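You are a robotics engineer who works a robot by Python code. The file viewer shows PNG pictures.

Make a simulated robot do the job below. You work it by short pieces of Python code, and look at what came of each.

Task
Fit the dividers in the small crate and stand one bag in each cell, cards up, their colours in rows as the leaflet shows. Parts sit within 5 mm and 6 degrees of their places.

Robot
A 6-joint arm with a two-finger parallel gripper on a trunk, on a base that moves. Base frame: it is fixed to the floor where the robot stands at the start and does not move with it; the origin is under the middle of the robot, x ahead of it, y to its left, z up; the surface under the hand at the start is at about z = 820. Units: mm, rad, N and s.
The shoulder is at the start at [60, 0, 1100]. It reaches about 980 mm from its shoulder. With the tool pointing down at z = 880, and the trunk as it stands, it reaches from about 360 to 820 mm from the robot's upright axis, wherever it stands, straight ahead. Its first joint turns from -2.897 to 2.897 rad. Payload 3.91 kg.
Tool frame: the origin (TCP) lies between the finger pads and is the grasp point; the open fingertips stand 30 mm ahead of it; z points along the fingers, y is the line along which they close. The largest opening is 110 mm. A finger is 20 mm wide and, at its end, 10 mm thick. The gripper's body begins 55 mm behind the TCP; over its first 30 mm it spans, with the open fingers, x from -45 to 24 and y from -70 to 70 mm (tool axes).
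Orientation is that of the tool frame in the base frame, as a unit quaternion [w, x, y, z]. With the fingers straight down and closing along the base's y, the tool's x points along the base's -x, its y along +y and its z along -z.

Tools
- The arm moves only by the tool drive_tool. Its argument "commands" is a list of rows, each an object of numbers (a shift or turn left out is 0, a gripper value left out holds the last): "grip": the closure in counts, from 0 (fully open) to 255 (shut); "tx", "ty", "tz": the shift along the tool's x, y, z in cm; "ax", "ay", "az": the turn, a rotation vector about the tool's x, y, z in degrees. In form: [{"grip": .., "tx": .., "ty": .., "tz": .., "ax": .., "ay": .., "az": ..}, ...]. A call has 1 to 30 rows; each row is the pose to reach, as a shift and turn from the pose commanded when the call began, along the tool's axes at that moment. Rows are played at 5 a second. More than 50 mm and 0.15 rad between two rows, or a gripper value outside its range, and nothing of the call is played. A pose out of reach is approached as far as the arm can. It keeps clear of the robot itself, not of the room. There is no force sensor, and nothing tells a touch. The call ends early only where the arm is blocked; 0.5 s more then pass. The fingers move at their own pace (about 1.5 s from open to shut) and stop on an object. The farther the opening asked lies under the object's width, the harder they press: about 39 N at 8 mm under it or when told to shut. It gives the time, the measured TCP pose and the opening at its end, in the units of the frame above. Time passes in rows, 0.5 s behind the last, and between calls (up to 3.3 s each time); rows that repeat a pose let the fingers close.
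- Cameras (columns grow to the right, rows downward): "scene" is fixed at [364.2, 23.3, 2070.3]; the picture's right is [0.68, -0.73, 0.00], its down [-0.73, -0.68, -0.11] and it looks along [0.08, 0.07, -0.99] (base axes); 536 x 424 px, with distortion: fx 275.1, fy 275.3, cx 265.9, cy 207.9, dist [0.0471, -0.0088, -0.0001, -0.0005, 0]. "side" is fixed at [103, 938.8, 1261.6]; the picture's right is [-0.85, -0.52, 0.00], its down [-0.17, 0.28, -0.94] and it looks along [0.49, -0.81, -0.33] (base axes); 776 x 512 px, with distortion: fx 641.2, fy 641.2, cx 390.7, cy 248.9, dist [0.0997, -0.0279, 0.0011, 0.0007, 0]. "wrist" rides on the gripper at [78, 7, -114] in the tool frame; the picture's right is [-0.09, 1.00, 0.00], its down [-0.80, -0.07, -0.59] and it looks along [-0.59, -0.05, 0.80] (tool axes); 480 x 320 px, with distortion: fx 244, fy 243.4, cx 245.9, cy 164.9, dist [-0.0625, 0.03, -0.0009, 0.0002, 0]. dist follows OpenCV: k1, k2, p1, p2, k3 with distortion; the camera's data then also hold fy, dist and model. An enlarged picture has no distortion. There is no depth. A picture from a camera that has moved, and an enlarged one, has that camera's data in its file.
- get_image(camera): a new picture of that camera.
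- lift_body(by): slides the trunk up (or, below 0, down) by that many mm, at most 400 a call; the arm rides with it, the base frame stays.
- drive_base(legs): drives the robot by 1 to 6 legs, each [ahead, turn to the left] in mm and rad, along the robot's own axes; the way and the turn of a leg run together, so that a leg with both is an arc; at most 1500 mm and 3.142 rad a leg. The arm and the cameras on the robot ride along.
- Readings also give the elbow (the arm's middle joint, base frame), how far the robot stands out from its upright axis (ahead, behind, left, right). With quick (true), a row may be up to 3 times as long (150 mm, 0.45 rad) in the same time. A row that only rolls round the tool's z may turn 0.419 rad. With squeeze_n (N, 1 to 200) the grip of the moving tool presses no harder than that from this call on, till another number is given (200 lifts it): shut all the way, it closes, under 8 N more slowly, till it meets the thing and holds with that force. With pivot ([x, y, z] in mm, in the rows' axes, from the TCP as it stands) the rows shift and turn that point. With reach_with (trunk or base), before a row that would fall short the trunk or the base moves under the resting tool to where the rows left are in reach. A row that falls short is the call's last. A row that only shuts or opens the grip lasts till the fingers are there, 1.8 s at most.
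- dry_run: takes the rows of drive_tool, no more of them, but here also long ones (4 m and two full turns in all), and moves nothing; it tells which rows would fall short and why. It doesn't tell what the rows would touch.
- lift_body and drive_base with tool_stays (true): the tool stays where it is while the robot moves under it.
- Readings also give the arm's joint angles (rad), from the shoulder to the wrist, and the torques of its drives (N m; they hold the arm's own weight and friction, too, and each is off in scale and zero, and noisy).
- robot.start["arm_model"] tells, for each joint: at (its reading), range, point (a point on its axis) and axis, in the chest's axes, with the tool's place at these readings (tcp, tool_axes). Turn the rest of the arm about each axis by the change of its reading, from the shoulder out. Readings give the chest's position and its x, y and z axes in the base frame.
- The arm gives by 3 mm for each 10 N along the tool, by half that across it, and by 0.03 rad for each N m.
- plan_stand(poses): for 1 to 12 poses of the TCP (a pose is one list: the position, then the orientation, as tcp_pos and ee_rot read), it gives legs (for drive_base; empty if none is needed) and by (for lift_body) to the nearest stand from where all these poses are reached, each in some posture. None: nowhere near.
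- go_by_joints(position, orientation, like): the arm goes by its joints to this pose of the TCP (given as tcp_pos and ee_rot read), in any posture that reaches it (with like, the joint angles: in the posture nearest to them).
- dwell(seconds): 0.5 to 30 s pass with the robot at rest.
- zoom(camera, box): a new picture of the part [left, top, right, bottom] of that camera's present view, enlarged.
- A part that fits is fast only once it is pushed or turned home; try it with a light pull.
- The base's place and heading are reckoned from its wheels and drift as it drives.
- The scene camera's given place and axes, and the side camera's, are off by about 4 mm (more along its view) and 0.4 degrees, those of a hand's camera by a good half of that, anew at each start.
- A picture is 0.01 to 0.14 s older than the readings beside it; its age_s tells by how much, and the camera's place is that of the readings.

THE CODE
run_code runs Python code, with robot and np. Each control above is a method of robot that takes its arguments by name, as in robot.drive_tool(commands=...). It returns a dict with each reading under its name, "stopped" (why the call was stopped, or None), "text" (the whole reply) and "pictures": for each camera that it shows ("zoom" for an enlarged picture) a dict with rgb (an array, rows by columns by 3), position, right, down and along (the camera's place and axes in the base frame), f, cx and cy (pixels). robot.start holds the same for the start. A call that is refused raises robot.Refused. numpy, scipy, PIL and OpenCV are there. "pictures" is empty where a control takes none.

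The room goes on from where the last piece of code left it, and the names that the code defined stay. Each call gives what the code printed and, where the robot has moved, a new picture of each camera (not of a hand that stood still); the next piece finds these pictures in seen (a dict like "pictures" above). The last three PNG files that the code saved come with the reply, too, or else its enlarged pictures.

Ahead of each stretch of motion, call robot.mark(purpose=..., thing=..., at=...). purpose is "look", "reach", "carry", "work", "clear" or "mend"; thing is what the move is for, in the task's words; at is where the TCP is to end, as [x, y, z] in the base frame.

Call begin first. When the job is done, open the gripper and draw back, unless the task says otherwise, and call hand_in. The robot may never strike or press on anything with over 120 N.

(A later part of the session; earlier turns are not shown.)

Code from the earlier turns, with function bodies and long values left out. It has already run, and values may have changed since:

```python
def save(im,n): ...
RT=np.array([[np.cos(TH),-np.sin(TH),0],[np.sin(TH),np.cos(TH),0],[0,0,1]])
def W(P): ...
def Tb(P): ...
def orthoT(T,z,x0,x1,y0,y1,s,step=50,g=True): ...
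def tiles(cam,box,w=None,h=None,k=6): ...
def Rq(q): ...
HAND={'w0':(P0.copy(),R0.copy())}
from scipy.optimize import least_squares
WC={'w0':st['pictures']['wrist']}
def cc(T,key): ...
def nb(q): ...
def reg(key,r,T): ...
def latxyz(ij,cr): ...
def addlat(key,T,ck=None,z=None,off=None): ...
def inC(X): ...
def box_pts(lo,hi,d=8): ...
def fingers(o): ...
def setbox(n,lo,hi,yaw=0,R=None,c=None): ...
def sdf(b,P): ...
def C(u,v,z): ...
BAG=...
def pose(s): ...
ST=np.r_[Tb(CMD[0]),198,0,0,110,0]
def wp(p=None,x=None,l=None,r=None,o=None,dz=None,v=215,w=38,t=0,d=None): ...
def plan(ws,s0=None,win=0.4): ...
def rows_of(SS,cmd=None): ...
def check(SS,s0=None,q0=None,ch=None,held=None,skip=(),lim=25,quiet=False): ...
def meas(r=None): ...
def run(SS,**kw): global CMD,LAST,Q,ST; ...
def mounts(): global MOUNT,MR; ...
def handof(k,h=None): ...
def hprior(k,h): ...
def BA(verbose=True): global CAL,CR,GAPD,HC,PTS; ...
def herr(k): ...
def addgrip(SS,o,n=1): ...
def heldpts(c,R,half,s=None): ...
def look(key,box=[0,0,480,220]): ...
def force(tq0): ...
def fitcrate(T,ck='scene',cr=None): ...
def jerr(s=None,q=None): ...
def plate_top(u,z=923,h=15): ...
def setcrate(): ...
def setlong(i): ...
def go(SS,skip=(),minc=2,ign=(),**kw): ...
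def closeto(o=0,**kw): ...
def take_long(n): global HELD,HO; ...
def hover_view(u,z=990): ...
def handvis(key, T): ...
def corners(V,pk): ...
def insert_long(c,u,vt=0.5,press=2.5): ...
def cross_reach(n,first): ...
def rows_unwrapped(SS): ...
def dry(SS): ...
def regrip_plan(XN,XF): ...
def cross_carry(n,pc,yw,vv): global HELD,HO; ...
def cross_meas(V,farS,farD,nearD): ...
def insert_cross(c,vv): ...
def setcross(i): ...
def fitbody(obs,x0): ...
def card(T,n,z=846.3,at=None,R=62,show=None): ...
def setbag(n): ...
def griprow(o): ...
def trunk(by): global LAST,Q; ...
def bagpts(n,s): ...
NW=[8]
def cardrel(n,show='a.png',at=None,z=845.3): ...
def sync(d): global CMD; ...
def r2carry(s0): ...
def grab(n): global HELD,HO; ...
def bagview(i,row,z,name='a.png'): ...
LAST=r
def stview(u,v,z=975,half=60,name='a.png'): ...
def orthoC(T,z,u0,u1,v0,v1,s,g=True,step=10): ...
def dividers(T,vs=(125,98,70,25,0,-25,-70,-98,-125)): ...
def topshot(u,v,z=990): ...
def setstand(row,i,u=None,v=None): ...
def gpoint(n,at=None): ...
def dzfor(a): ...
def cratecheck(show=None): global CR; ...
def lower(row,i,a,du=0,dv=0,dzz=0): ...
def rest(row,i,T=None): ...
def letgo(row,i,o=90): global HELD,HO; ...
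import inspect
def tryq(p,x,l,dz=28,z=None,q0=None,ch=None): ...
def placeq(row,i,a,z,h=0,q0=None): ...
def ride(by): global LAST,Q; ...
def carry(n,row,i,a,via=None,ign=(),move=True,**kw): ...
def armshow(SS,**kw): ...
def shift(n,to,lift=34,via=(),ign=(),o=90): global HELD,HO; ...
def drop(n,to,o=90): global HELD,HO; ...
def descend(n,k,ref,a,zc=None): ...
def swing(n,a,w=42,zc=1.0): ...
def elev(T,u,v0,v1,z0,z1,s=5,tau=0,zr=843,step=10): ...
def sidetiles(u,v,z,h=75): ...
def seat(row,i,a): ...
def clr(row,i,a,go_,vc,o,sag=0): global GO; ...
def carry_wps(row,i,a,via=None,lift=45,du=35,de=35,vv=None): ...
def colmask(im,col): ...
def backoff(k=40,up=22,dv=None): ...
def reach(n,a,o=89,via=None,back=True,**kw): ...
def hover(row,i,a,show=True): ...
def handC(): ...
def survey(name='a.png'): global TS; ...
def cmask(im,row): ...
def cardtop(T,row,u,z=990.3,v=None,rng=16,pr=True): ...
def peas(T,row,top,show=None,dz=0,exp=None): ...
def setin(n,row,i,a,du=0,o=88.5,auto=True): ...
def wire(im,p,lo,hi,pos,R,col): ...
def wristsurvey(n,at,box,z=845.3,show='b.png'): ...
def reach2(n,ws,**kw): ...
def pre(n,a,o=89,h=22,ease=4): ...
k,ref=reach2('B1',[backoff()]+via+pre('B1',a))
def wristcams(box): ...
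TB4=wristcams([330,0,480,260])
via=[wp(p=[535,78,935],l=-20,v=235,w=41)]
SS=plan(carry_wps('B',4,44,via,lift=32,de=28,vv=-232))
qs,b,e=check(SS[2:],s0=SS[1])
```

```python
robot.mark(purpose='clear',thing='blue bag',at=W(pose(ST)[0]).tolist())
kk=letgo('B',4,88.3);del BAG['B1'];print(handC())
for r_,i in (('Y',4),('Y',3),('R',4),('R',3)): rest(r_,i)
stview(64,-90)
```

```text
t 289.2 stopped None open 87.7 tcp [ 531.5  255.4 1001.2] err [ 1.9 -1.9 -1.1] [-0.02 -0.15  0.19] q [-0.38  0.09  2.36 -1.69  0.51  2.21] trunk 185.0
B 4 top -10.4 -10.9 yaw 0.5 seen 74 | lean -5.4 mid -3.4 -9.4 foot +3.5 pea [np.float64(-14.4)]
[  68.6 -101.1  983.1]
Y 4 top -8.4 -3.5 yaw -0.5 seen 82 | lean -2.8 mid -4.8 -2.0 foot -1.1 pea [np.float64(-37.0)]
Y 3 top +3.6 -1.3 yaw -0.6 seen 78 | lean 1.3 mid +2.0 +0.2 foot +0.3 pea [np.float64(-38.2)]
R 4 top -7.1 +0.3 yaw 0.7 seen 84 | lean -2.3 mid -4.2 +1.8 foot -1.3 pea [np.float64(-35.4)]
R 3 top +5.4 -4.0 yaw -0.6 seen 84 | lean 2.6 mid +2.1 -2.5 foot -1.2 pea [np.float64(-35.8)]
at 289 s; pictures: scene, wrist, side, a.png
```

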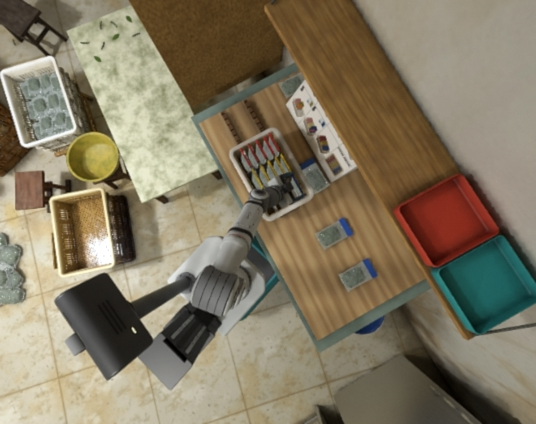

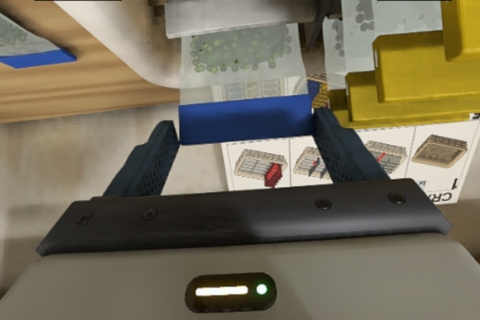

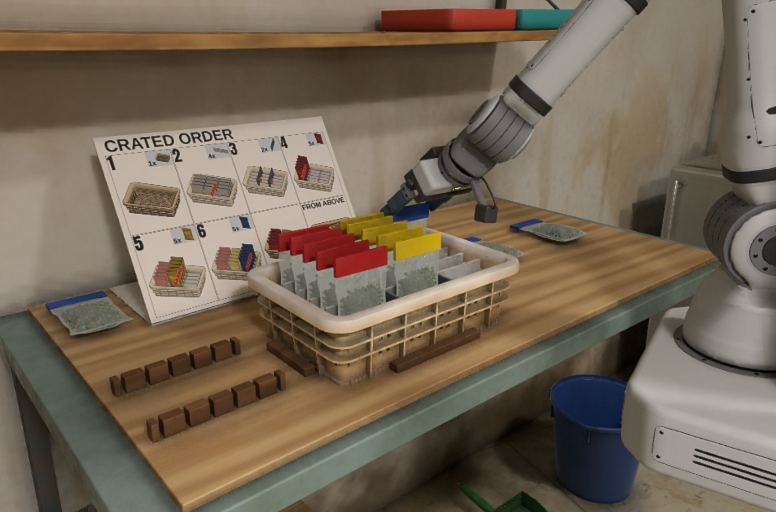

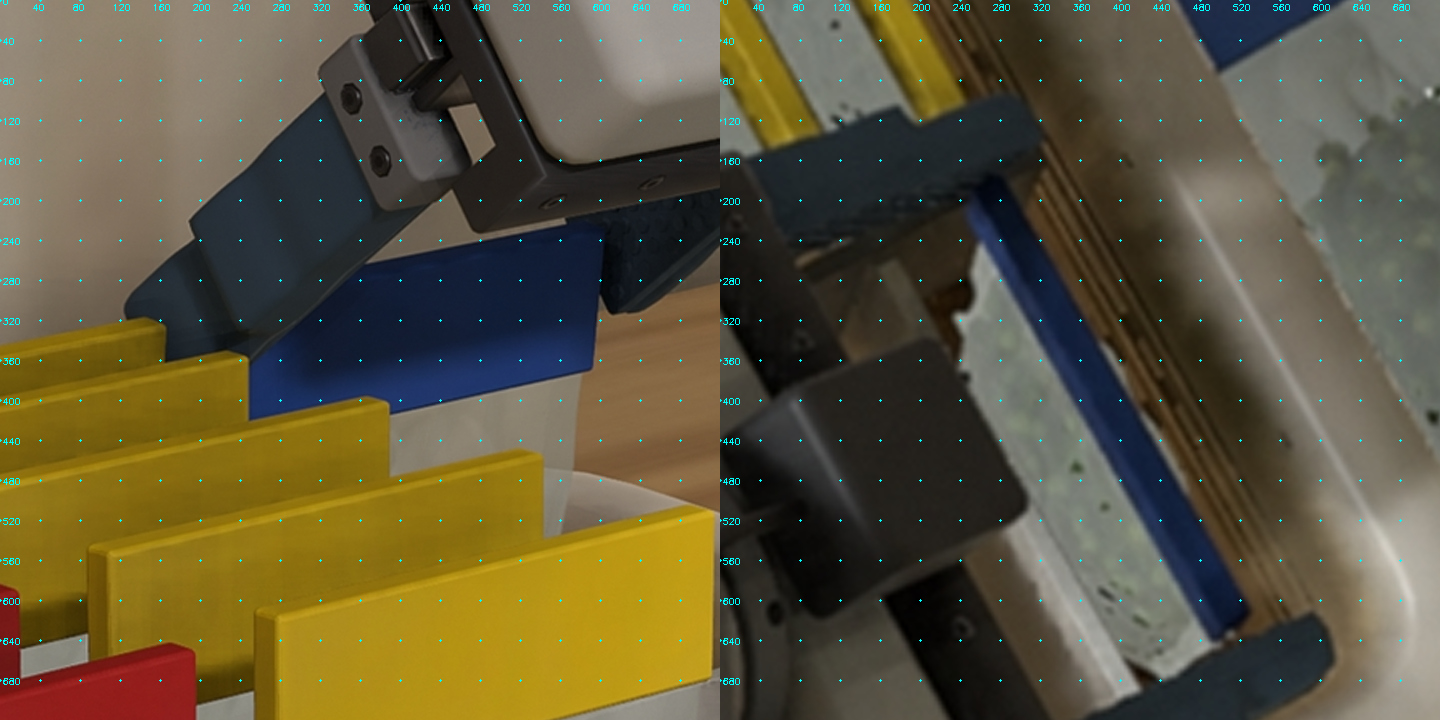

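```python
setstand('B',4,61.6,-100.5)
a=37;GO=6.0;BV=0.5
via=[wp(p=C(35,-225,1016),l=18,r=0,w=55,v=260),wp(p=[548,-60,925],l=-10,w=55,v=260)]
k,ref=reach2('B3',[backoff()]+via+pre('B3',a,o=92,ease=6))
for r_,i in (('B',4),('Y',4),('Y',3),('R',4),('R',3)): rest(r_,i)
Tc_=cratecheck();print(dividers(Tc_).round(1)[3])
save(orthoC(Tc_,990.3,-10,95,-160,60,6,step=10),'b.png')
```

```text
every row is in reach
rows 18 ik err 0.0 joint margin 0.16 max dq/row 0.59 min|q6| 0.48 min q4 0.79 end q [ 0.65  1.12  0.79 -0.19  1.85 -0.3 ]
  near: fing-SY4 -0@0, fing-SB4 1@0, fing-SY3 3@0, fing-B3c 12@17, arm-shelf 16@13, fing-SY2 24@0, fing-board 25@17
t 293.3 stopped None open 91.7 tcp [ 687.3 -202.9  885.6] err [-0.3 -1.7 -1.2] [-0.28  0.01 -0.1 ] q [ 0.65  1.12  0.79 -0.19  1.84 -0.3 ] trunk 185.0
B3 {'c': array([ 662. , -200.7]), 'a': np.float64(-1.5), 'h': np.float64(25.6), 'w': np.float64(83.2), 'fill': np.float64(1.01)} hand ref [ 671.1 -202.3  863.7] cmd [ 671.2 -200.8  865. ] card-hand [-9.1  1.6] hand yaw -1.7
B 4 top -10.1 -2.0 yaw 0.2 seen 84 | lean -4.3 mid -4.6 -0.5 foot +0.9 pea [np.float64(-21.7)]
Y 4 top -8.5 -3.8 yaw -0.4 seen 84 | lean -2.8 mid -4.9 -2.3 foot -1.2 pea [np.float64(-34.0)]
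Y 3 top +3.6 -1.5 yaw -0.2 seen 84 | lean 1.3 mid +2.0 -0.0 foot +0.3 pea [np.float64(-36.1)]
R 4 top -7.1 +0.5 yaw 0.8 seen 84 | lean -2.3 mid -4.2 +2.0 foot -1.3 pea [np.float64(-35.7)]
R 3 top +5.4 -4.0 yaw -0.6 seen 84 | lean 2.6 mid +2.1 -2.5 foot -1.2 pea [np.float64(-35.2)]
farR du 0.25 dv -0.25 (0.91); nearR du 0.00 dv 5.00 (0.21); nearL du -0.25 dv -5.00 (0.51); farL du 0.25 dv -0.25 (0.92)
[53.6 56.1 56.5 52.4 52.  55.  53.  52.5 52.6]
at 293 s; pictures: scene, wrist, side, a.png, b.png
```

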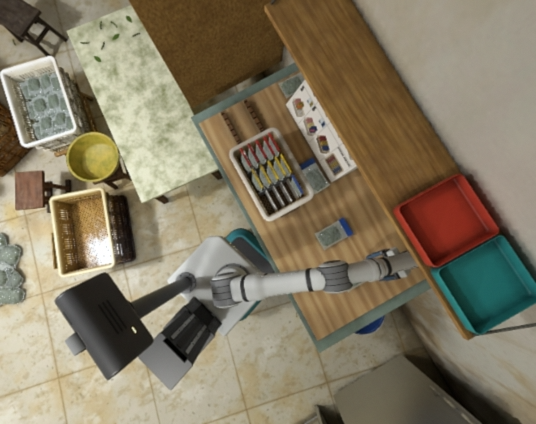

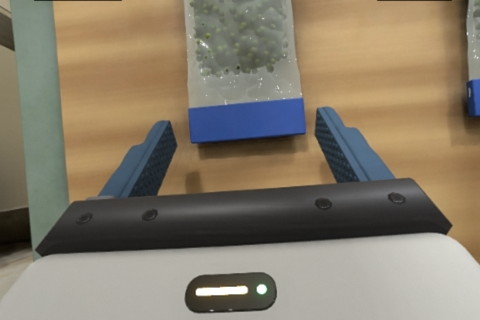

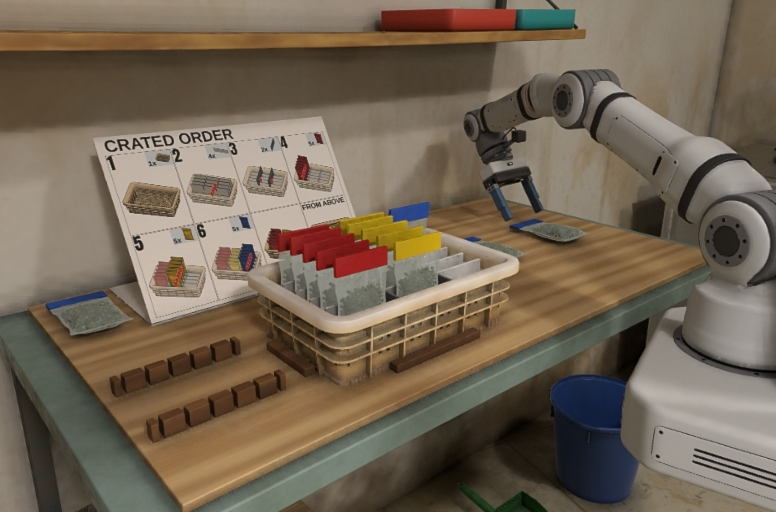

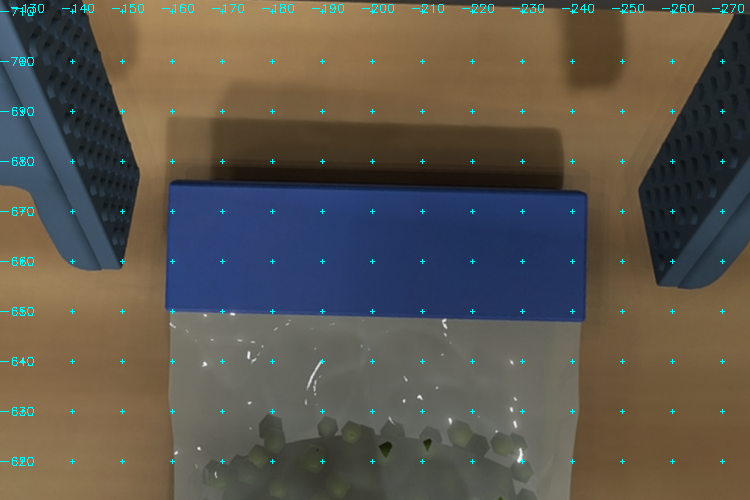

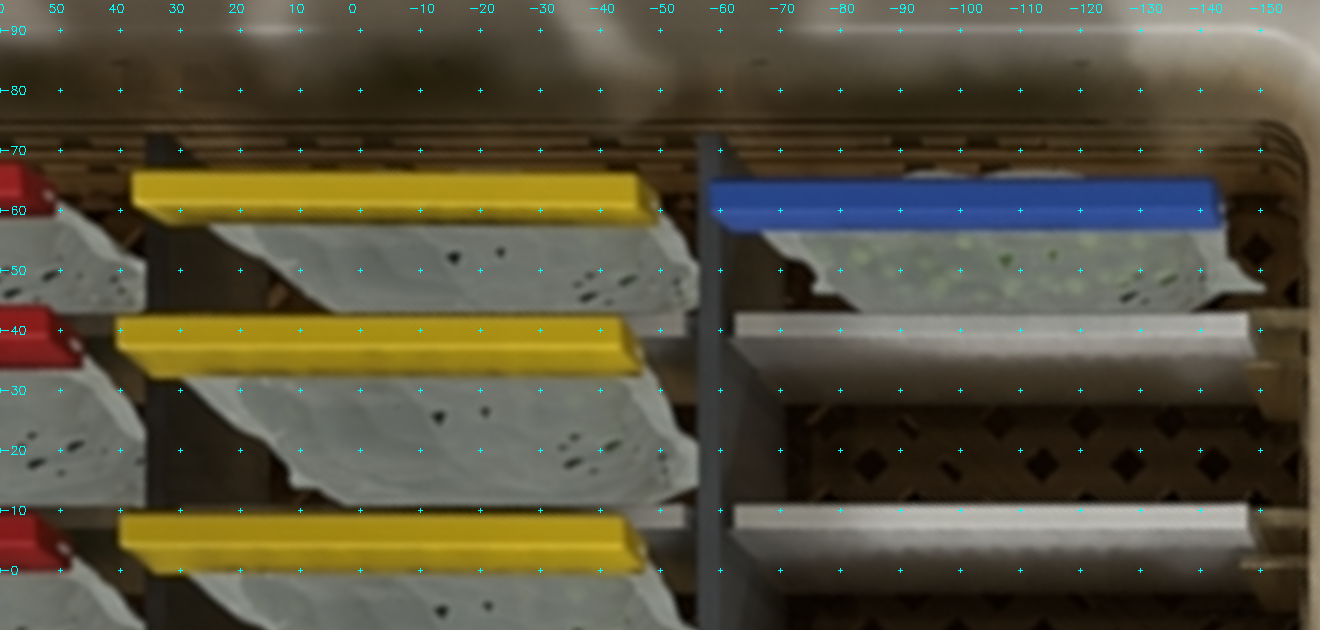

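```python
setstand('B',4,61.9,-100);setstand('Y',4,63.5,-3.8);setstand('Y',3,39.6,-1.5)
descend('B3',k,ref,37,zc=1.0);grab('B3')
DV=-0.3
via=[wp(p=[545,-95,945],l=-12,v=235,w=41)]
SS=plan(carry_wps('B',3,37,via,lift=32,de=30,vv=-240));qs,b,e=check(SS[2:],s0=SS[1]);print(qs[:,1].min())
assert min(v[0] for v in b.values())>6
carry('B3','B',3,37,via,lift=32,de=30,vv=-240)
du=hover('B',3,37)
```

```text
rows 4 ik err 0.0 joint margin 0.17 max dq/row 0.02 min|q6| 1.80 min q4 0.79 end q [ 0.65  1.13  0.83 -0.19  1.8  -0.29]
  near: fing-B3c 3@3, fing-board 4@3, fing-table 15@3
t 294.4 stopped None open 91.7 tcp [ 684.5 -200.6  864.3] err [-0.1 -0.1 -1.5] [-0.21  0.02 -0.25] q [ 0.65  1.13  0.83 -0.19  1.8  -0.29] trunk 185.0
t 295.7 stopped None open 83.2 tcp [ 684.1 -201.7  864.4] err [-0.5 -1.2 -1.4] [-0.1   0.04 -0.28] q [ 0.65  1.13  0.83 -0.19  1.8  -0.29] trunk 185.0
rows 16 ik err 0.0 joint margin 0.26 max dq/row 0.42 min|q6| 0.58 min q4 1.10 end q [-0.46 -0.11  2.3  -1.29  0.62  1.79]
  near: held-SB4 8@15, held-SY3 10@15, held-X0 13@15, held-SY4 13@15, held-rimR 14@14, held-SY2 17@15, held-D2 18@15, held-D3 19@15, arm-shelf 26@3
-0.19776949301731442
every row is in reach
rows 18 ik err 0.0 joint margin 0.20 max dq/row 0.42 min|q6| 0.58 min q4 0.82 end q [-0.46 -0.11  2.3  -1.29  0.62  1.79]
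  near: held-board 3@0, fing-board 7@0, held-SB4 8@17, held-SY3 10@17, held-X0 13@17, held-SY4 13@17, held-rimR 14@16, held-table 14@0, held-SY2 17@17, held-D2 18@17, fing-table 18@0, held-D3 19@17, arm-shelf 26@5
t 299.8 stopped None open 83.2 tcp [ 501.5  258.7 1090. ] err [-0.7 -0.2 -2.4] [ 0.02  0.07 -0.09] q [-0.46 -0.11  2.3  -1.29  0.61  1.79] trunk 185.0
want u 38.9 hand [  38.5  -98.3 1073.5]
at 300 s; pictures: scene, wrist, side, a.png
```

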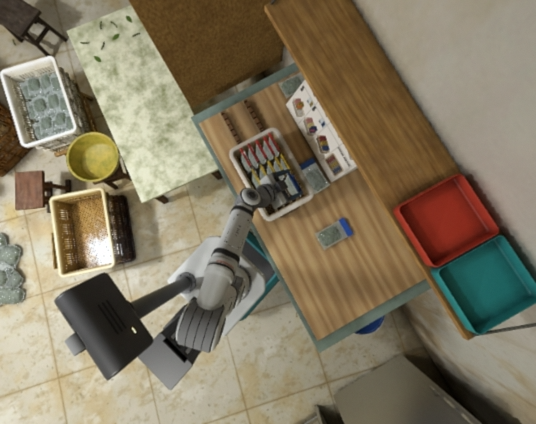

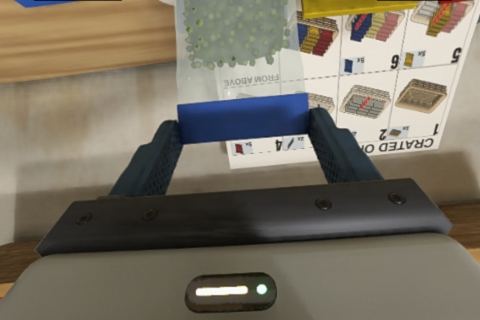

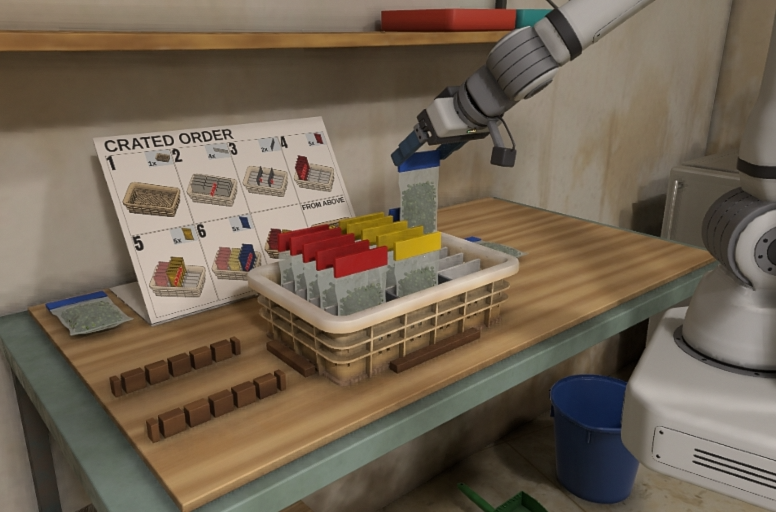

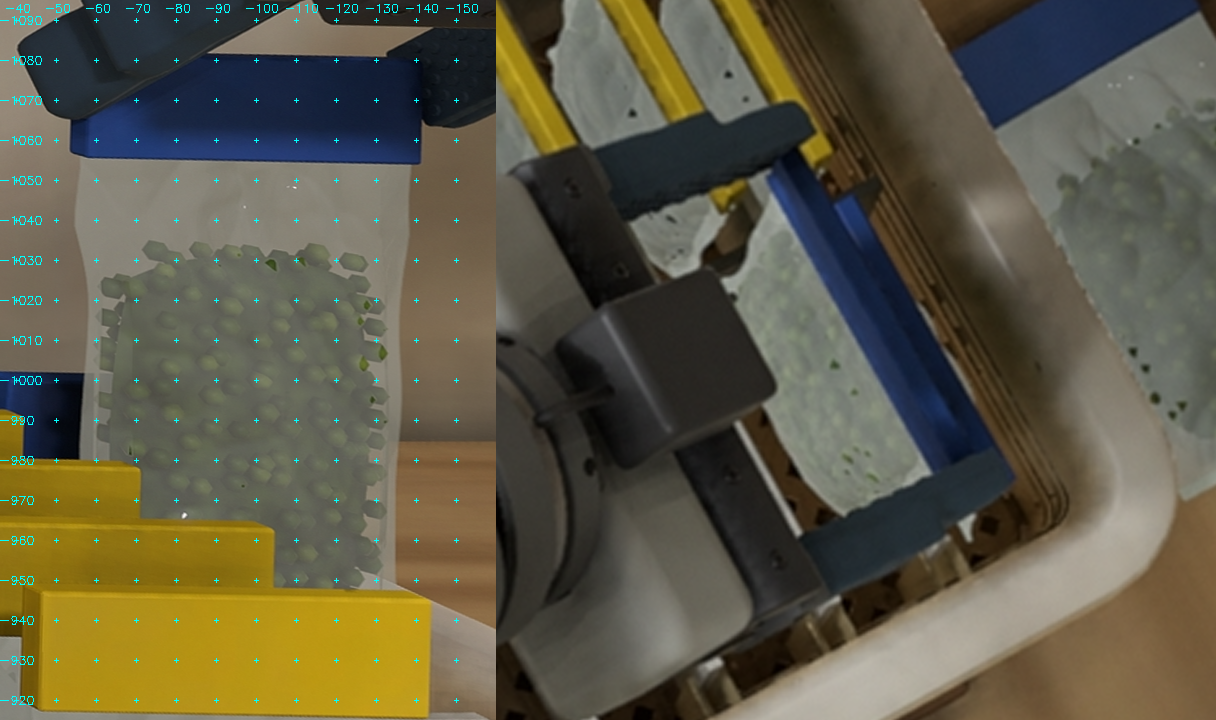

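```python
DV=-0.6
setin('B3','B',3,37,du=0.0,auto=False)
for r_,i in (('B',4),('Y',4),('Y',3),('R',4),('R',3)): rest(r_,i)
print(dividers(cratecheck(),vs=(135,128,-120,-132,-140)).round(1)[3])
```

```text
rows 9 ik err 0.0 joint margin 0.14 max dq/row 0.11 min|q6| 0.59 min q4 2.31 end q [-0.46  0.07  2.43 -1.74  0.59  2.33]
  near: held-D3 -2@8, held-D2 3@2, held-X0 4@1, fing-SY3 4@5, held-SB4 5@7, fing-SY2 6@8, fing-SB4 9@7, held-board 10@8, held-SY3 10@0, fing-SY4 10@8, held-rimR 12@7, held-SY4 12@7, held-SY2 17@0, held-table 21@8
t 301.9 stopped None open 83.2 tcp [ 502.7  255.7 1003.2] err [-1.9 -2.4  3.1] [ 0.18  0.1  -0.14] q [-0.45  0.06  2.43 -1.73  0.59  2.32] trunk 185.0
force [ 8.9  2.8 -0.6] want top u 41.5
B card top u 39.6 v -106.4 yaw 0.3 seen 77
[  39.7 -101.4  986.7] {'peas': [[np.float64(38.1), np.float64(-100.4), np.float64(-37.787257709129165), np.float64(-28.7)]], 'lean': np.float64(1.7), 'mid_u': np.float64(37.4), 'foot_u': np.float64(35.2), 'roll': np.float64(-1.1), 'mid_v': np.float64(-99.9)}
NOT released
B 4 top -10.3 -1.7 yaw 0.5 seen 84 | lean -4.6 mid -4.5 -0.2 foot +1.4 pea [np.float64(-33.3)]
Y 4 top -8.5 -3.7 yaw -0.4 seen 84 | lean -2.8 mid -4.9 -2.2 foot -1.2 pea [np.float64(-37.1)]
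Y 3 top +3.6 -1.4 yaw -0.4 seen 84 | lean 1.3 mid +2.0 +0.1 foot +0.3 pea [np.float64(-38.7)]
R 4 top -7.2 +0.5 yaw 0.8 seen 84 | lean -2.3 mid -4.2 +2.0 foot -1.3 pea [np.float64(-35.8)]
R 3 top +5.3 -4.0 yaw -0.6 seen 84 | lean 2.6 mid +2.0 -2.5 foot -1.3 pea [np.float64(-35.4)]
farR du 0.25 dv -0.25 (0.87); nearR du 0.00 dv 5.00 (0.22); nearL du -0.25 dv -5.00 (0.51); farL du 0.25 dv -0.25 (0.92)
[54.  53.9 54.6 51.6 53.8]
at 302 s; pictures: scene, wrist, side, a.png
```

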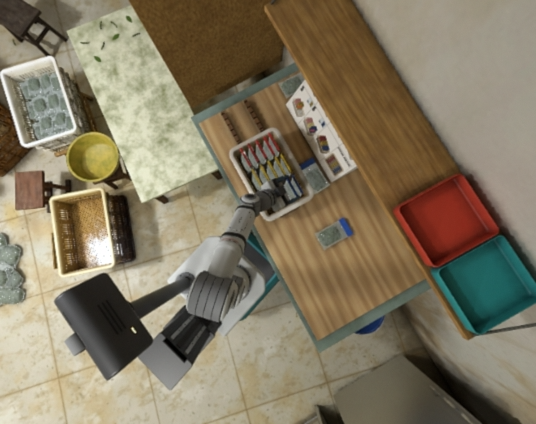

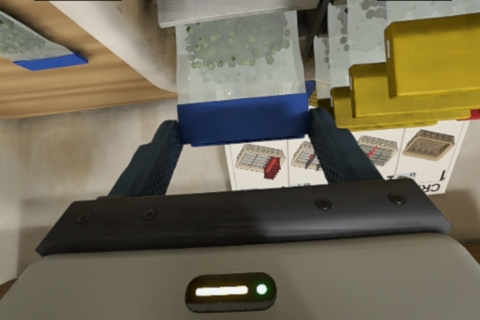

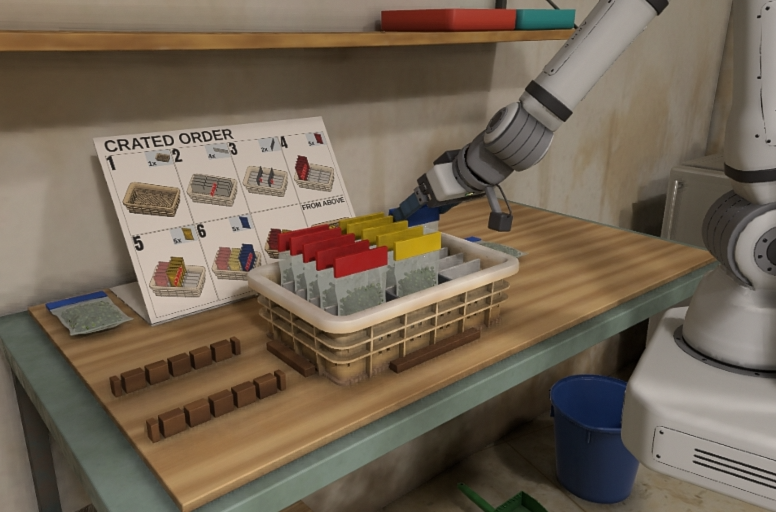

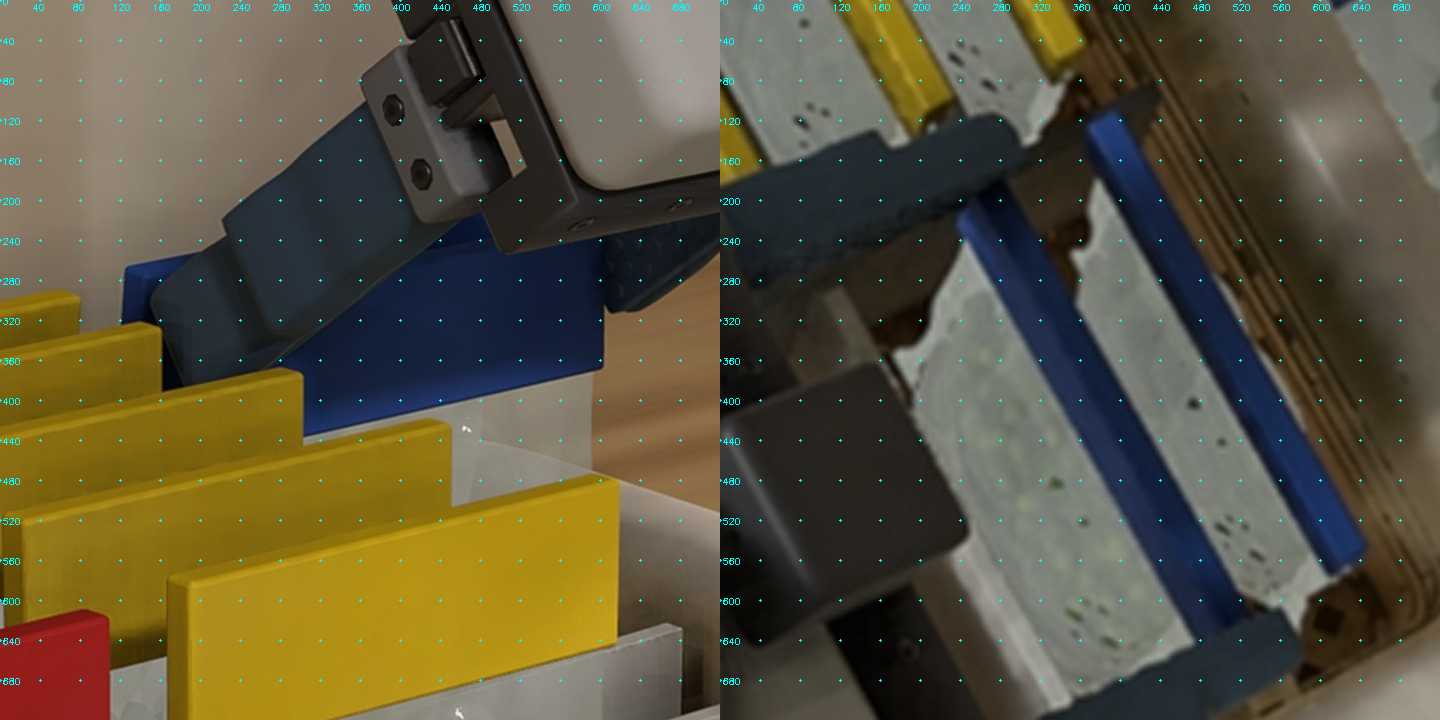

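```python
print(jerr(),LAST['joint torques'])
S_=sidetiles(40,-98,975,h=50)
a_=elev(S_,39.6,-160,-80,945,1005,8,step=5);b_=elev(S_,61.7,-160,-80,945,1005,8,step=5)
save(np.hstack([np.asarray(a_),np.asarray(b_)]),'a.png')
Tc_=cratecheck();save(orthoC(Tc_,922.8,5,95,-170,-40,8,step=10),'b.png')
```

```text
[ 5.1 -8.3  2.2  5.6 -7.8 -7.7] [0.92, -8.25, -0.65, -5.38, -0.03, 0.35, 0.0]
farR du 0.25 dv -0.25 (0.87); nearR du 0.00 dv 5.00 (0.22); nearL du -0.25 dv -5.00 (0.51); farL du 0.25 dv -0.25 (0.92)
at 302 s; pictures: a.png, b.png
```

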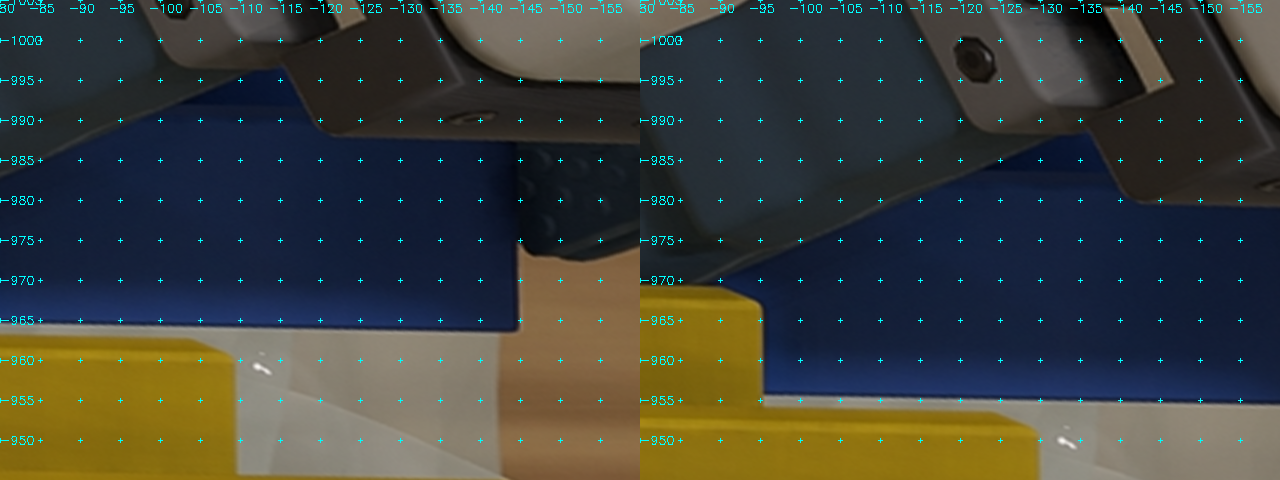

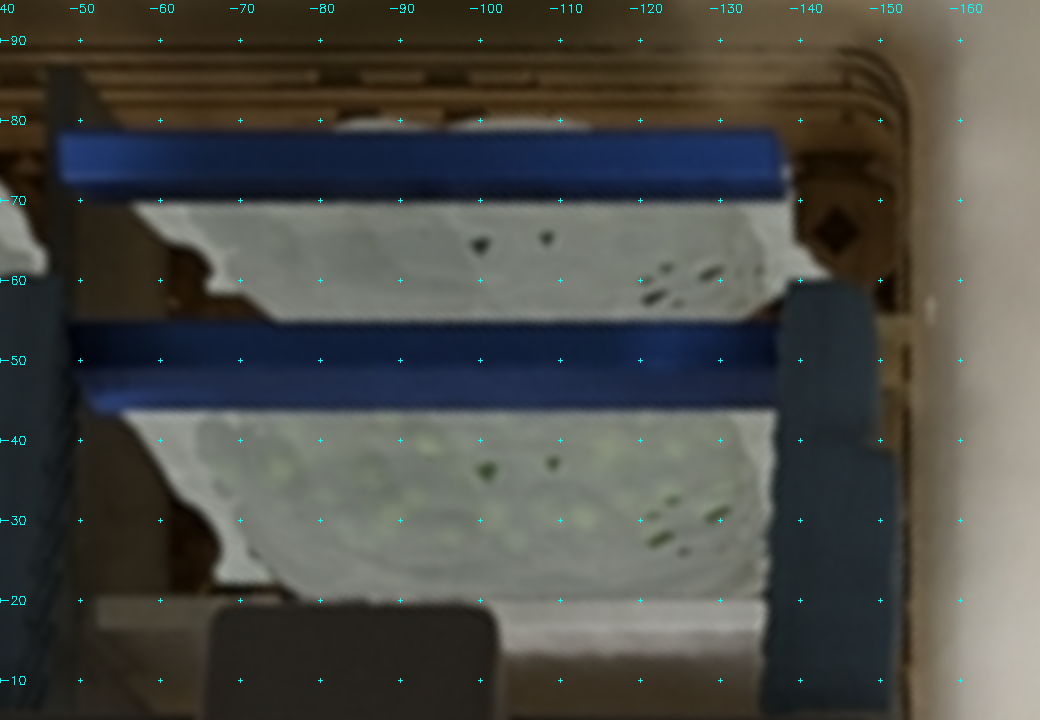

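```python
r=robot.get_image(camera='wrist');print([k_ for k_ in r]);p=r['pictures']['wrist'];print({k_:v for k_,v in p.items() if k_!='rgb'})
p0=robot.start['pictures']['wrist'];R0s=Rq(robot.start['ee_rot']);camp=R0s.T@(np.array(p0['position'])-robot.start['tcp_pos']);camRt=R0s.T@np.array([p0['right'],p0['down'],p0['along']]).T
def fresh():
    p=robot.get_image(camera='wrist')['pictures']['wrist'];Rc=np.array([p['right'],p['down'],p['along']]).T;R=Rc@camRt.T
    return np.array(p['position'])-R@camp,R
pp,RR=fresh();print(camp,Tb(pp),meas()[0],pose(ST)[0]);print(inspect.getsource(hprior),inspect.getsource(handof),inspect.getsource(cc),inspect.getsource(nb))
```

```text
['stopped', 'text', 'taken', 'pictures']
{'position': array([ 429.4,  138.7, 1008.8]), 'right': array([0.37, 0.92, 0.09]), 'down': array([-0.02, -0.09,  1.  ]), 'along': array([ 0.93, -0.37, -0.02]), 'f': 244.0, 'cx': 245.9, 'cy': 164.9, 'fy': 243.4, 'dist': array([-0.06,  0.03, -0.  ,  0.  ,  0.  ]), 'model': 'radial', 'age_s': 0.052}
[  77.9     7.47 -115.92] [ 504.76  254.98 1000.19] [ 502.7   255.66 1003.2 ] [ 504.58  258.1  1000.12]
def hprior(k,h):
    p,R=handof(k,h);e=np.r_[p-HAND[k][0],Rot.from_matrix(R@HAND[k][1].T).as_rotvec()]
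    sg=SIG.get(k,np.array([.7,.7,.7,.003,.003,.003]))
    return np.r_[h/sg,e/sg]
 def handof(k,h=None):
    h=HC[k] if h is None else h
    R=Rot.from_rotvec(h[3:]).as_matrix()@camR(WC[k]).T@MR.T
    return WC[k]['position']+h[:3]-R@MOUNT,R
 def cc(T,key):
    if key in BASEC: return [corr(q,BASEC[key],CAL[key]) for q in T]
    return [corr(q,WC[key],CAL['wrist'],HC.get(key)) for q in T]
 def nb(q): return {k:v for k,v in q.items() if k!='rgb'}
at 302 s; pictures: none, as the robot has not moved
```

```python
robot.mark(purpose='work',thing='blue bag',at=W(pose(ST)[0]+[1.8,1,0]).tolist())
SS=plan([wp(d=[0.6,0.5,4],v=25),wp(d=[1.3,0.4,0],v=10),wp(d=[0,0,-4],v=20)]);run(SS)
def state(cells,T=None):
    for r_,i in cells: rest(r_,i)
k=cardtop(topshot(41,-98),'B',41,rng=12);pp,RR=fresh();print(inC(W(Tb(pp)+(RT.T@RR)[:,2]*ST[7])).round(1),handC(),peas(topshot(41,-98),'B',(k[0],-100.3)))
state((('B',4),('Y',4),('Y',3),('R',4),('R',3)))
```

```text
t 303.0 stopped None open 83.2 tcp [ 505.6  256.5 1001.9] err [-0.9 -2.5  1.8] [ 0.07  0.08 -0.19] q [-0.45  0.06  2.43 -1.73  0.59  2.31] trunk 185.0
B card top u 41.3 v -105.5 yaw 0.3 seen 77
[  42.8 -100.4  984.9] [  42.6 -100.5  985.4] {'peas': [[np.float64(39.8), np.float64(-99.2), np.float64(-37.787257709129165), np.float64(-30.1)]], 'lean': np.float64(1.7), 'mid_u': np.float64(39.1), 'foot_u': np.float64(36.9), 'roll': np.float64(-1.3), 'mid_v': np.float64(-98.7)}
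B 4 top -7.9 -1.7 yaw 0.5 seen 84 | lean -3.6 mid -3.3 -0.2 foot +1.3 pea [np.float64(-35.0)]
Y 4 top -6.7 -3.7 yaw -0.2 seen 84 | lean -2.1 mid -3.9 -2.2 foot -1.2 pea [np.float64(-37.5)]
Y 3 top +5.3 -1.4 yaw -0.5 seen 83 | lean 1.9 mid +2.9 +0.1 foot +0.6 pea [np.float64(-37.5)]
R 4 top -6.1 +0.5 yaw 0.6 seen 84 | lean -1.9 mid -3.7 +2.0 foot -1.3 pea [np.float64(-35.5)]
R 3 top +6.6 -4.0 yaw -0.6 seen 84 | lean 3.0 mid +2.8 -2.5 foot -1.1 pea [np.float64(-36.7)]
at 303 s; pictures: scene, wrist, side, 1424_zoom.png, 1425_zoom.png, 1426_zoom.png
```

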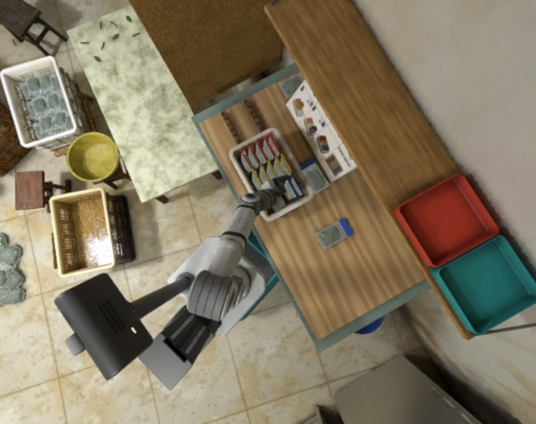

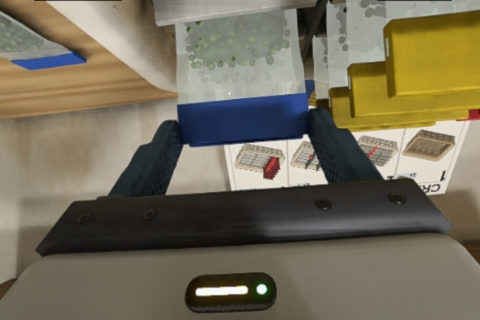

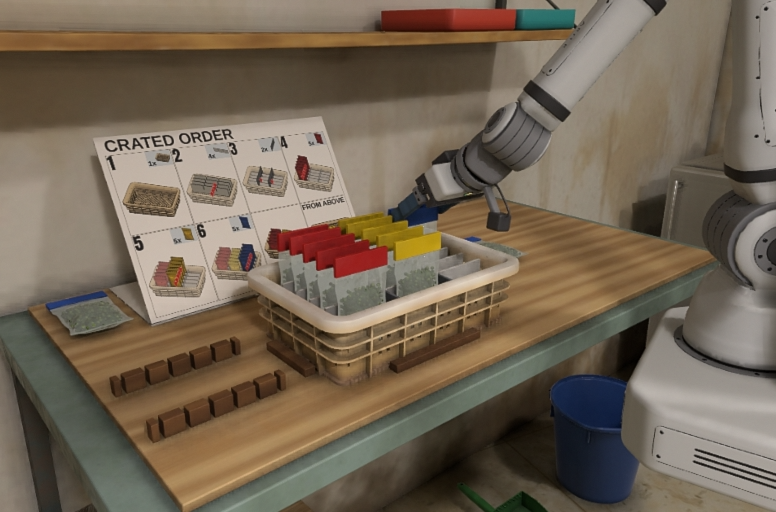

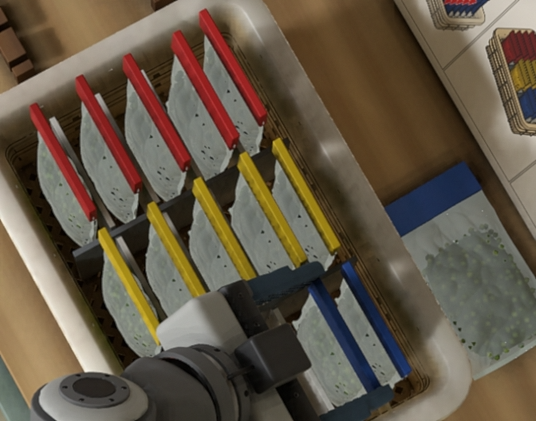

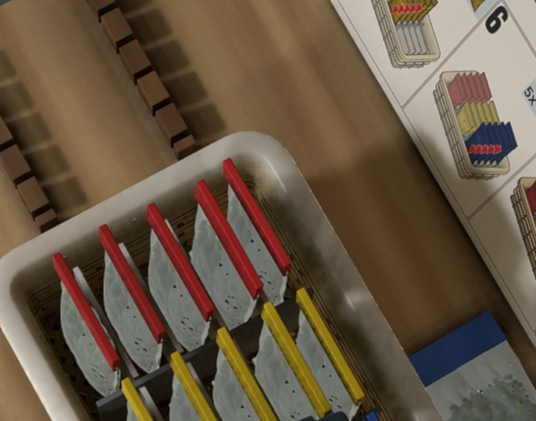

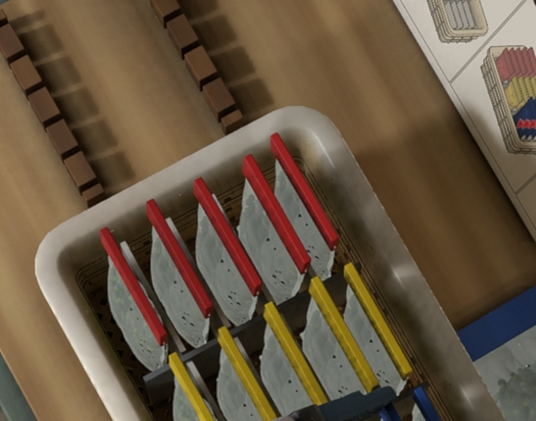

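```python
run(plan([wp(d=[1.1,0,0.3],v=10)],win=0.2))
k=cardtop(topshot(41,-98),'B',41,rng=12)
robot.mark(purpose='clear',thing='blue bag',at=W(pose(ST)[0]).tolist())
kk=letgo('B',3,88.5);del BAG['B3'];print(handC())
state((('B',4),('Y',4),('Y',3),('R',4),('R',3)));stview(45,-90)
```

```text
t 303.6 stopped None open 83.2 tcp [ 506.2  257.7 1001.3] err [-1.3 -1.2  0.9] [ 0.07  0.13 -0.18] q [-0.45  0.07  2.42 -1.73  0.59  2.31] trunk 185.0
B card top u 41.4 v -104.2 yaw 0.3 seen 78
t 304.5 stopped None open 88.9 tcp [505.6 258.4 999. ] err [-2.  -0.6 -1.4] [ 0.07  0.13 -0.18] q [-0.45  0.07  2.43 -1.74  0.59  2.33] trunk 185.0
B 3 top +5.8 -2.8 yaw 0.3 seen 82 | lean 1.9 mid +3.5 -1.3 foot +1.1 pea [np.float64(-31.3)]
[ 42.6 -98.6 982.4]
B 4 top -7.2 -1.7 yaw 0.5 seen 84 | lean -3.3 mid -3.0 -0.2 foot +1.2 pea [np.float64(-34.3)]
Y 4 top -6.1 -3.7 yaw -0.3 seen 84 | lean -2.0 mid -3.6 -2.2 foot -1.0 pea [np.float64(-37.4)]
Y 3 top +6.0 -1.8 yaw -0.5 seen 82 | lean 2.1 mid +3.2 -0.3 foot +0.5 pea [np.float64(-39.1)]
R 4 top -5.4 +0.5 yaw 0.8 seen 84 | lean -1.6 mid -3.4 +2.0 foot -1.3 pea [np.float64(-34.0)]
R 3 top +7.3 -4.0 yaw -0.6 seen 84 | lean 3.3 mid +3.1 -2.5 foot -1.2 pea [np.float64(-35.1)]
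at 305 s; pictures: scene, wrist, side, a.png
```

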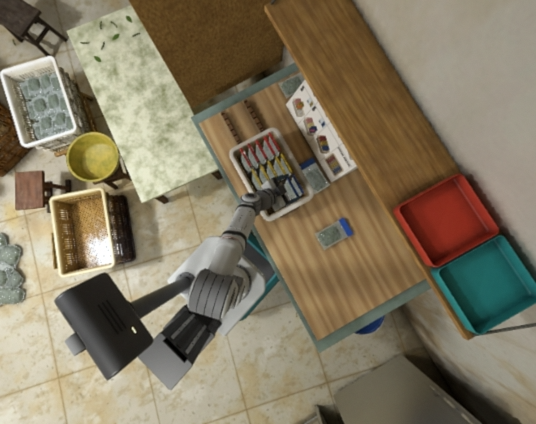

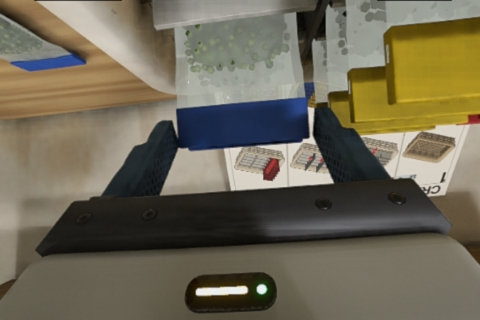

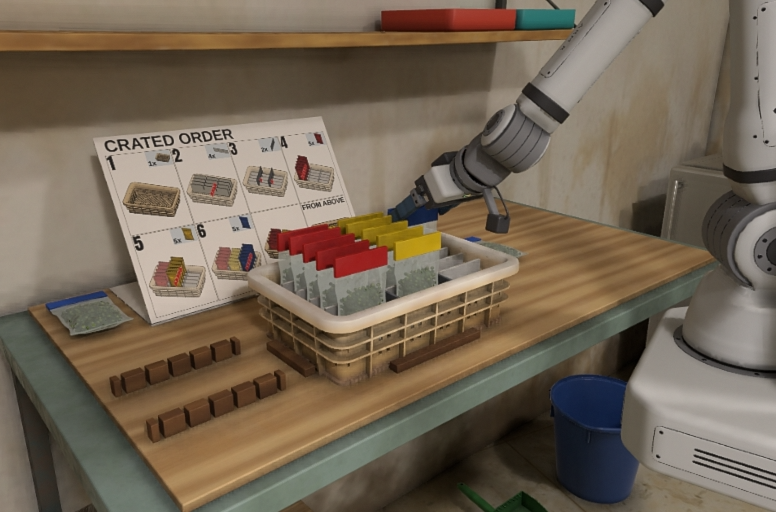

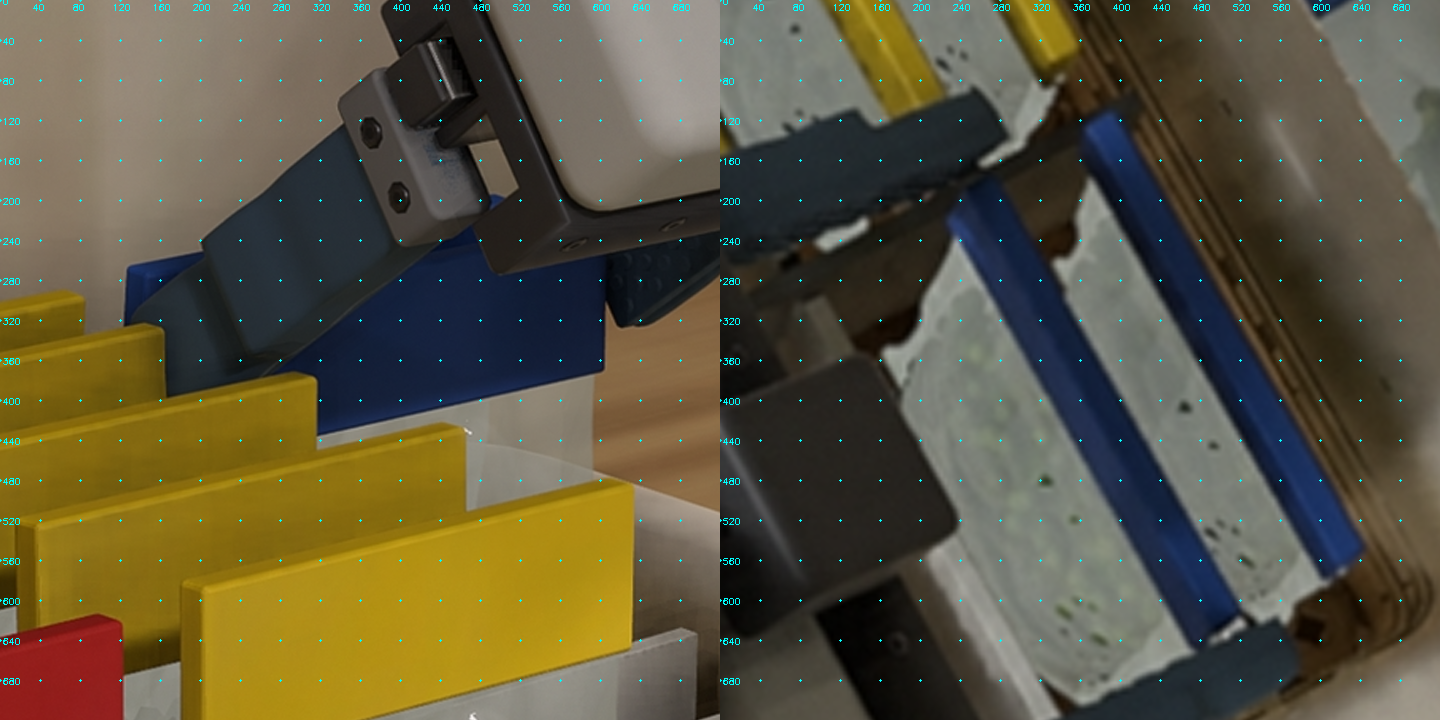

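```python
setstand('B',4,64.8,-99.7);setstand('Y',4,65.9,-3.7);setstand('Y',3,42,-1.6);setstand('B',3,41.8,-99.8)
a=40;GO=5.5;BV=-1.2
via=[wp(p=C(20,-215,1016),l=20,r=0,w=48,v=260),wp(p=[540,50,930],l=-12,w=55,v=260)]
k,ref=reach2('B2',[backoff()]+via+pre('B2',a,o=92,ease=6))
state((('B',4),('B',3),('Y',4),('Y',3),('R',4),('R',3)))
```

```text
every row is in reach
rows 16 ik err 0.0 joint margin 0.14 max dq/row 0.55 min|q6| 0.50 min q4 1.01 end q [ 0.36  1.03  1.01 -0.03  1.81 -0.04]
  near: fing-SY3 0@0, fing-SB3 1@0, fing-SY2 8@0, fing-SB4 11@0, fing-B2c 12@15, fing-SY4 12@0, arm-shelf 13@11, fing-board 25@15
t 308.3 stopped None open 92.4 tcp [688.6   0.2 884.8] err [-2.  -2.  -1.4] [-0.26  0.03  0.07] q [ 0.37  1.02  1.02 -0.03  1.8  -0.04] trunk 185.0
B2 {'c': array([663.2,   1.9]), 'a': np.float64(-0.5), 'h': np.float64(25.7), 'w': np.float64(83.2), 'fill': np.float64(1.01)} hand ref [670.6  -0.2 863.8] cmd [672.8   2.4 865. ] card-hand [-7.4  2.1] hand yaw -0.5
B 4 top -7.1 -2.0 yaw 0.2 seen 84 | lean -3.1 mid -3.1 -0.5 foot +1.0 pea [np.float64(-31.8)]
B 3 top +5.8 -1.9 yaw 0.1 seen 83 | lean 1.9 mid +3.5 -0.4 foot +1.1 pea [np.float64(-22.4)]
Y 4 top -6.2 -3.8 yaw -0.3 seen 84 | lean -2.0 mid -3.6 -2.3 foot -1.0 pea [np.float64(-35.4)]
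Y 3 top +6.0 -1.9 yaw -0.4 seen 84 | lean 2.1 mid +3.2 -0.4 foot +0.5 pea [np.float64(-36.3)]
R 4 top -5.4 +0.5 yaw 0.8 seen 84 | lean -1.6 mid -3.4 +2.0 foot -1.3 pea [np.float64(-33.5)]
R 3 top +7.3 -4.0 yaw -0.6 seen 84 | lean 3.3 mid +3.1 -2.5 foot -1.2 pea [np.float64(-33.8)]
at 308 s; pictures: scene, wrist, side, a.png
```

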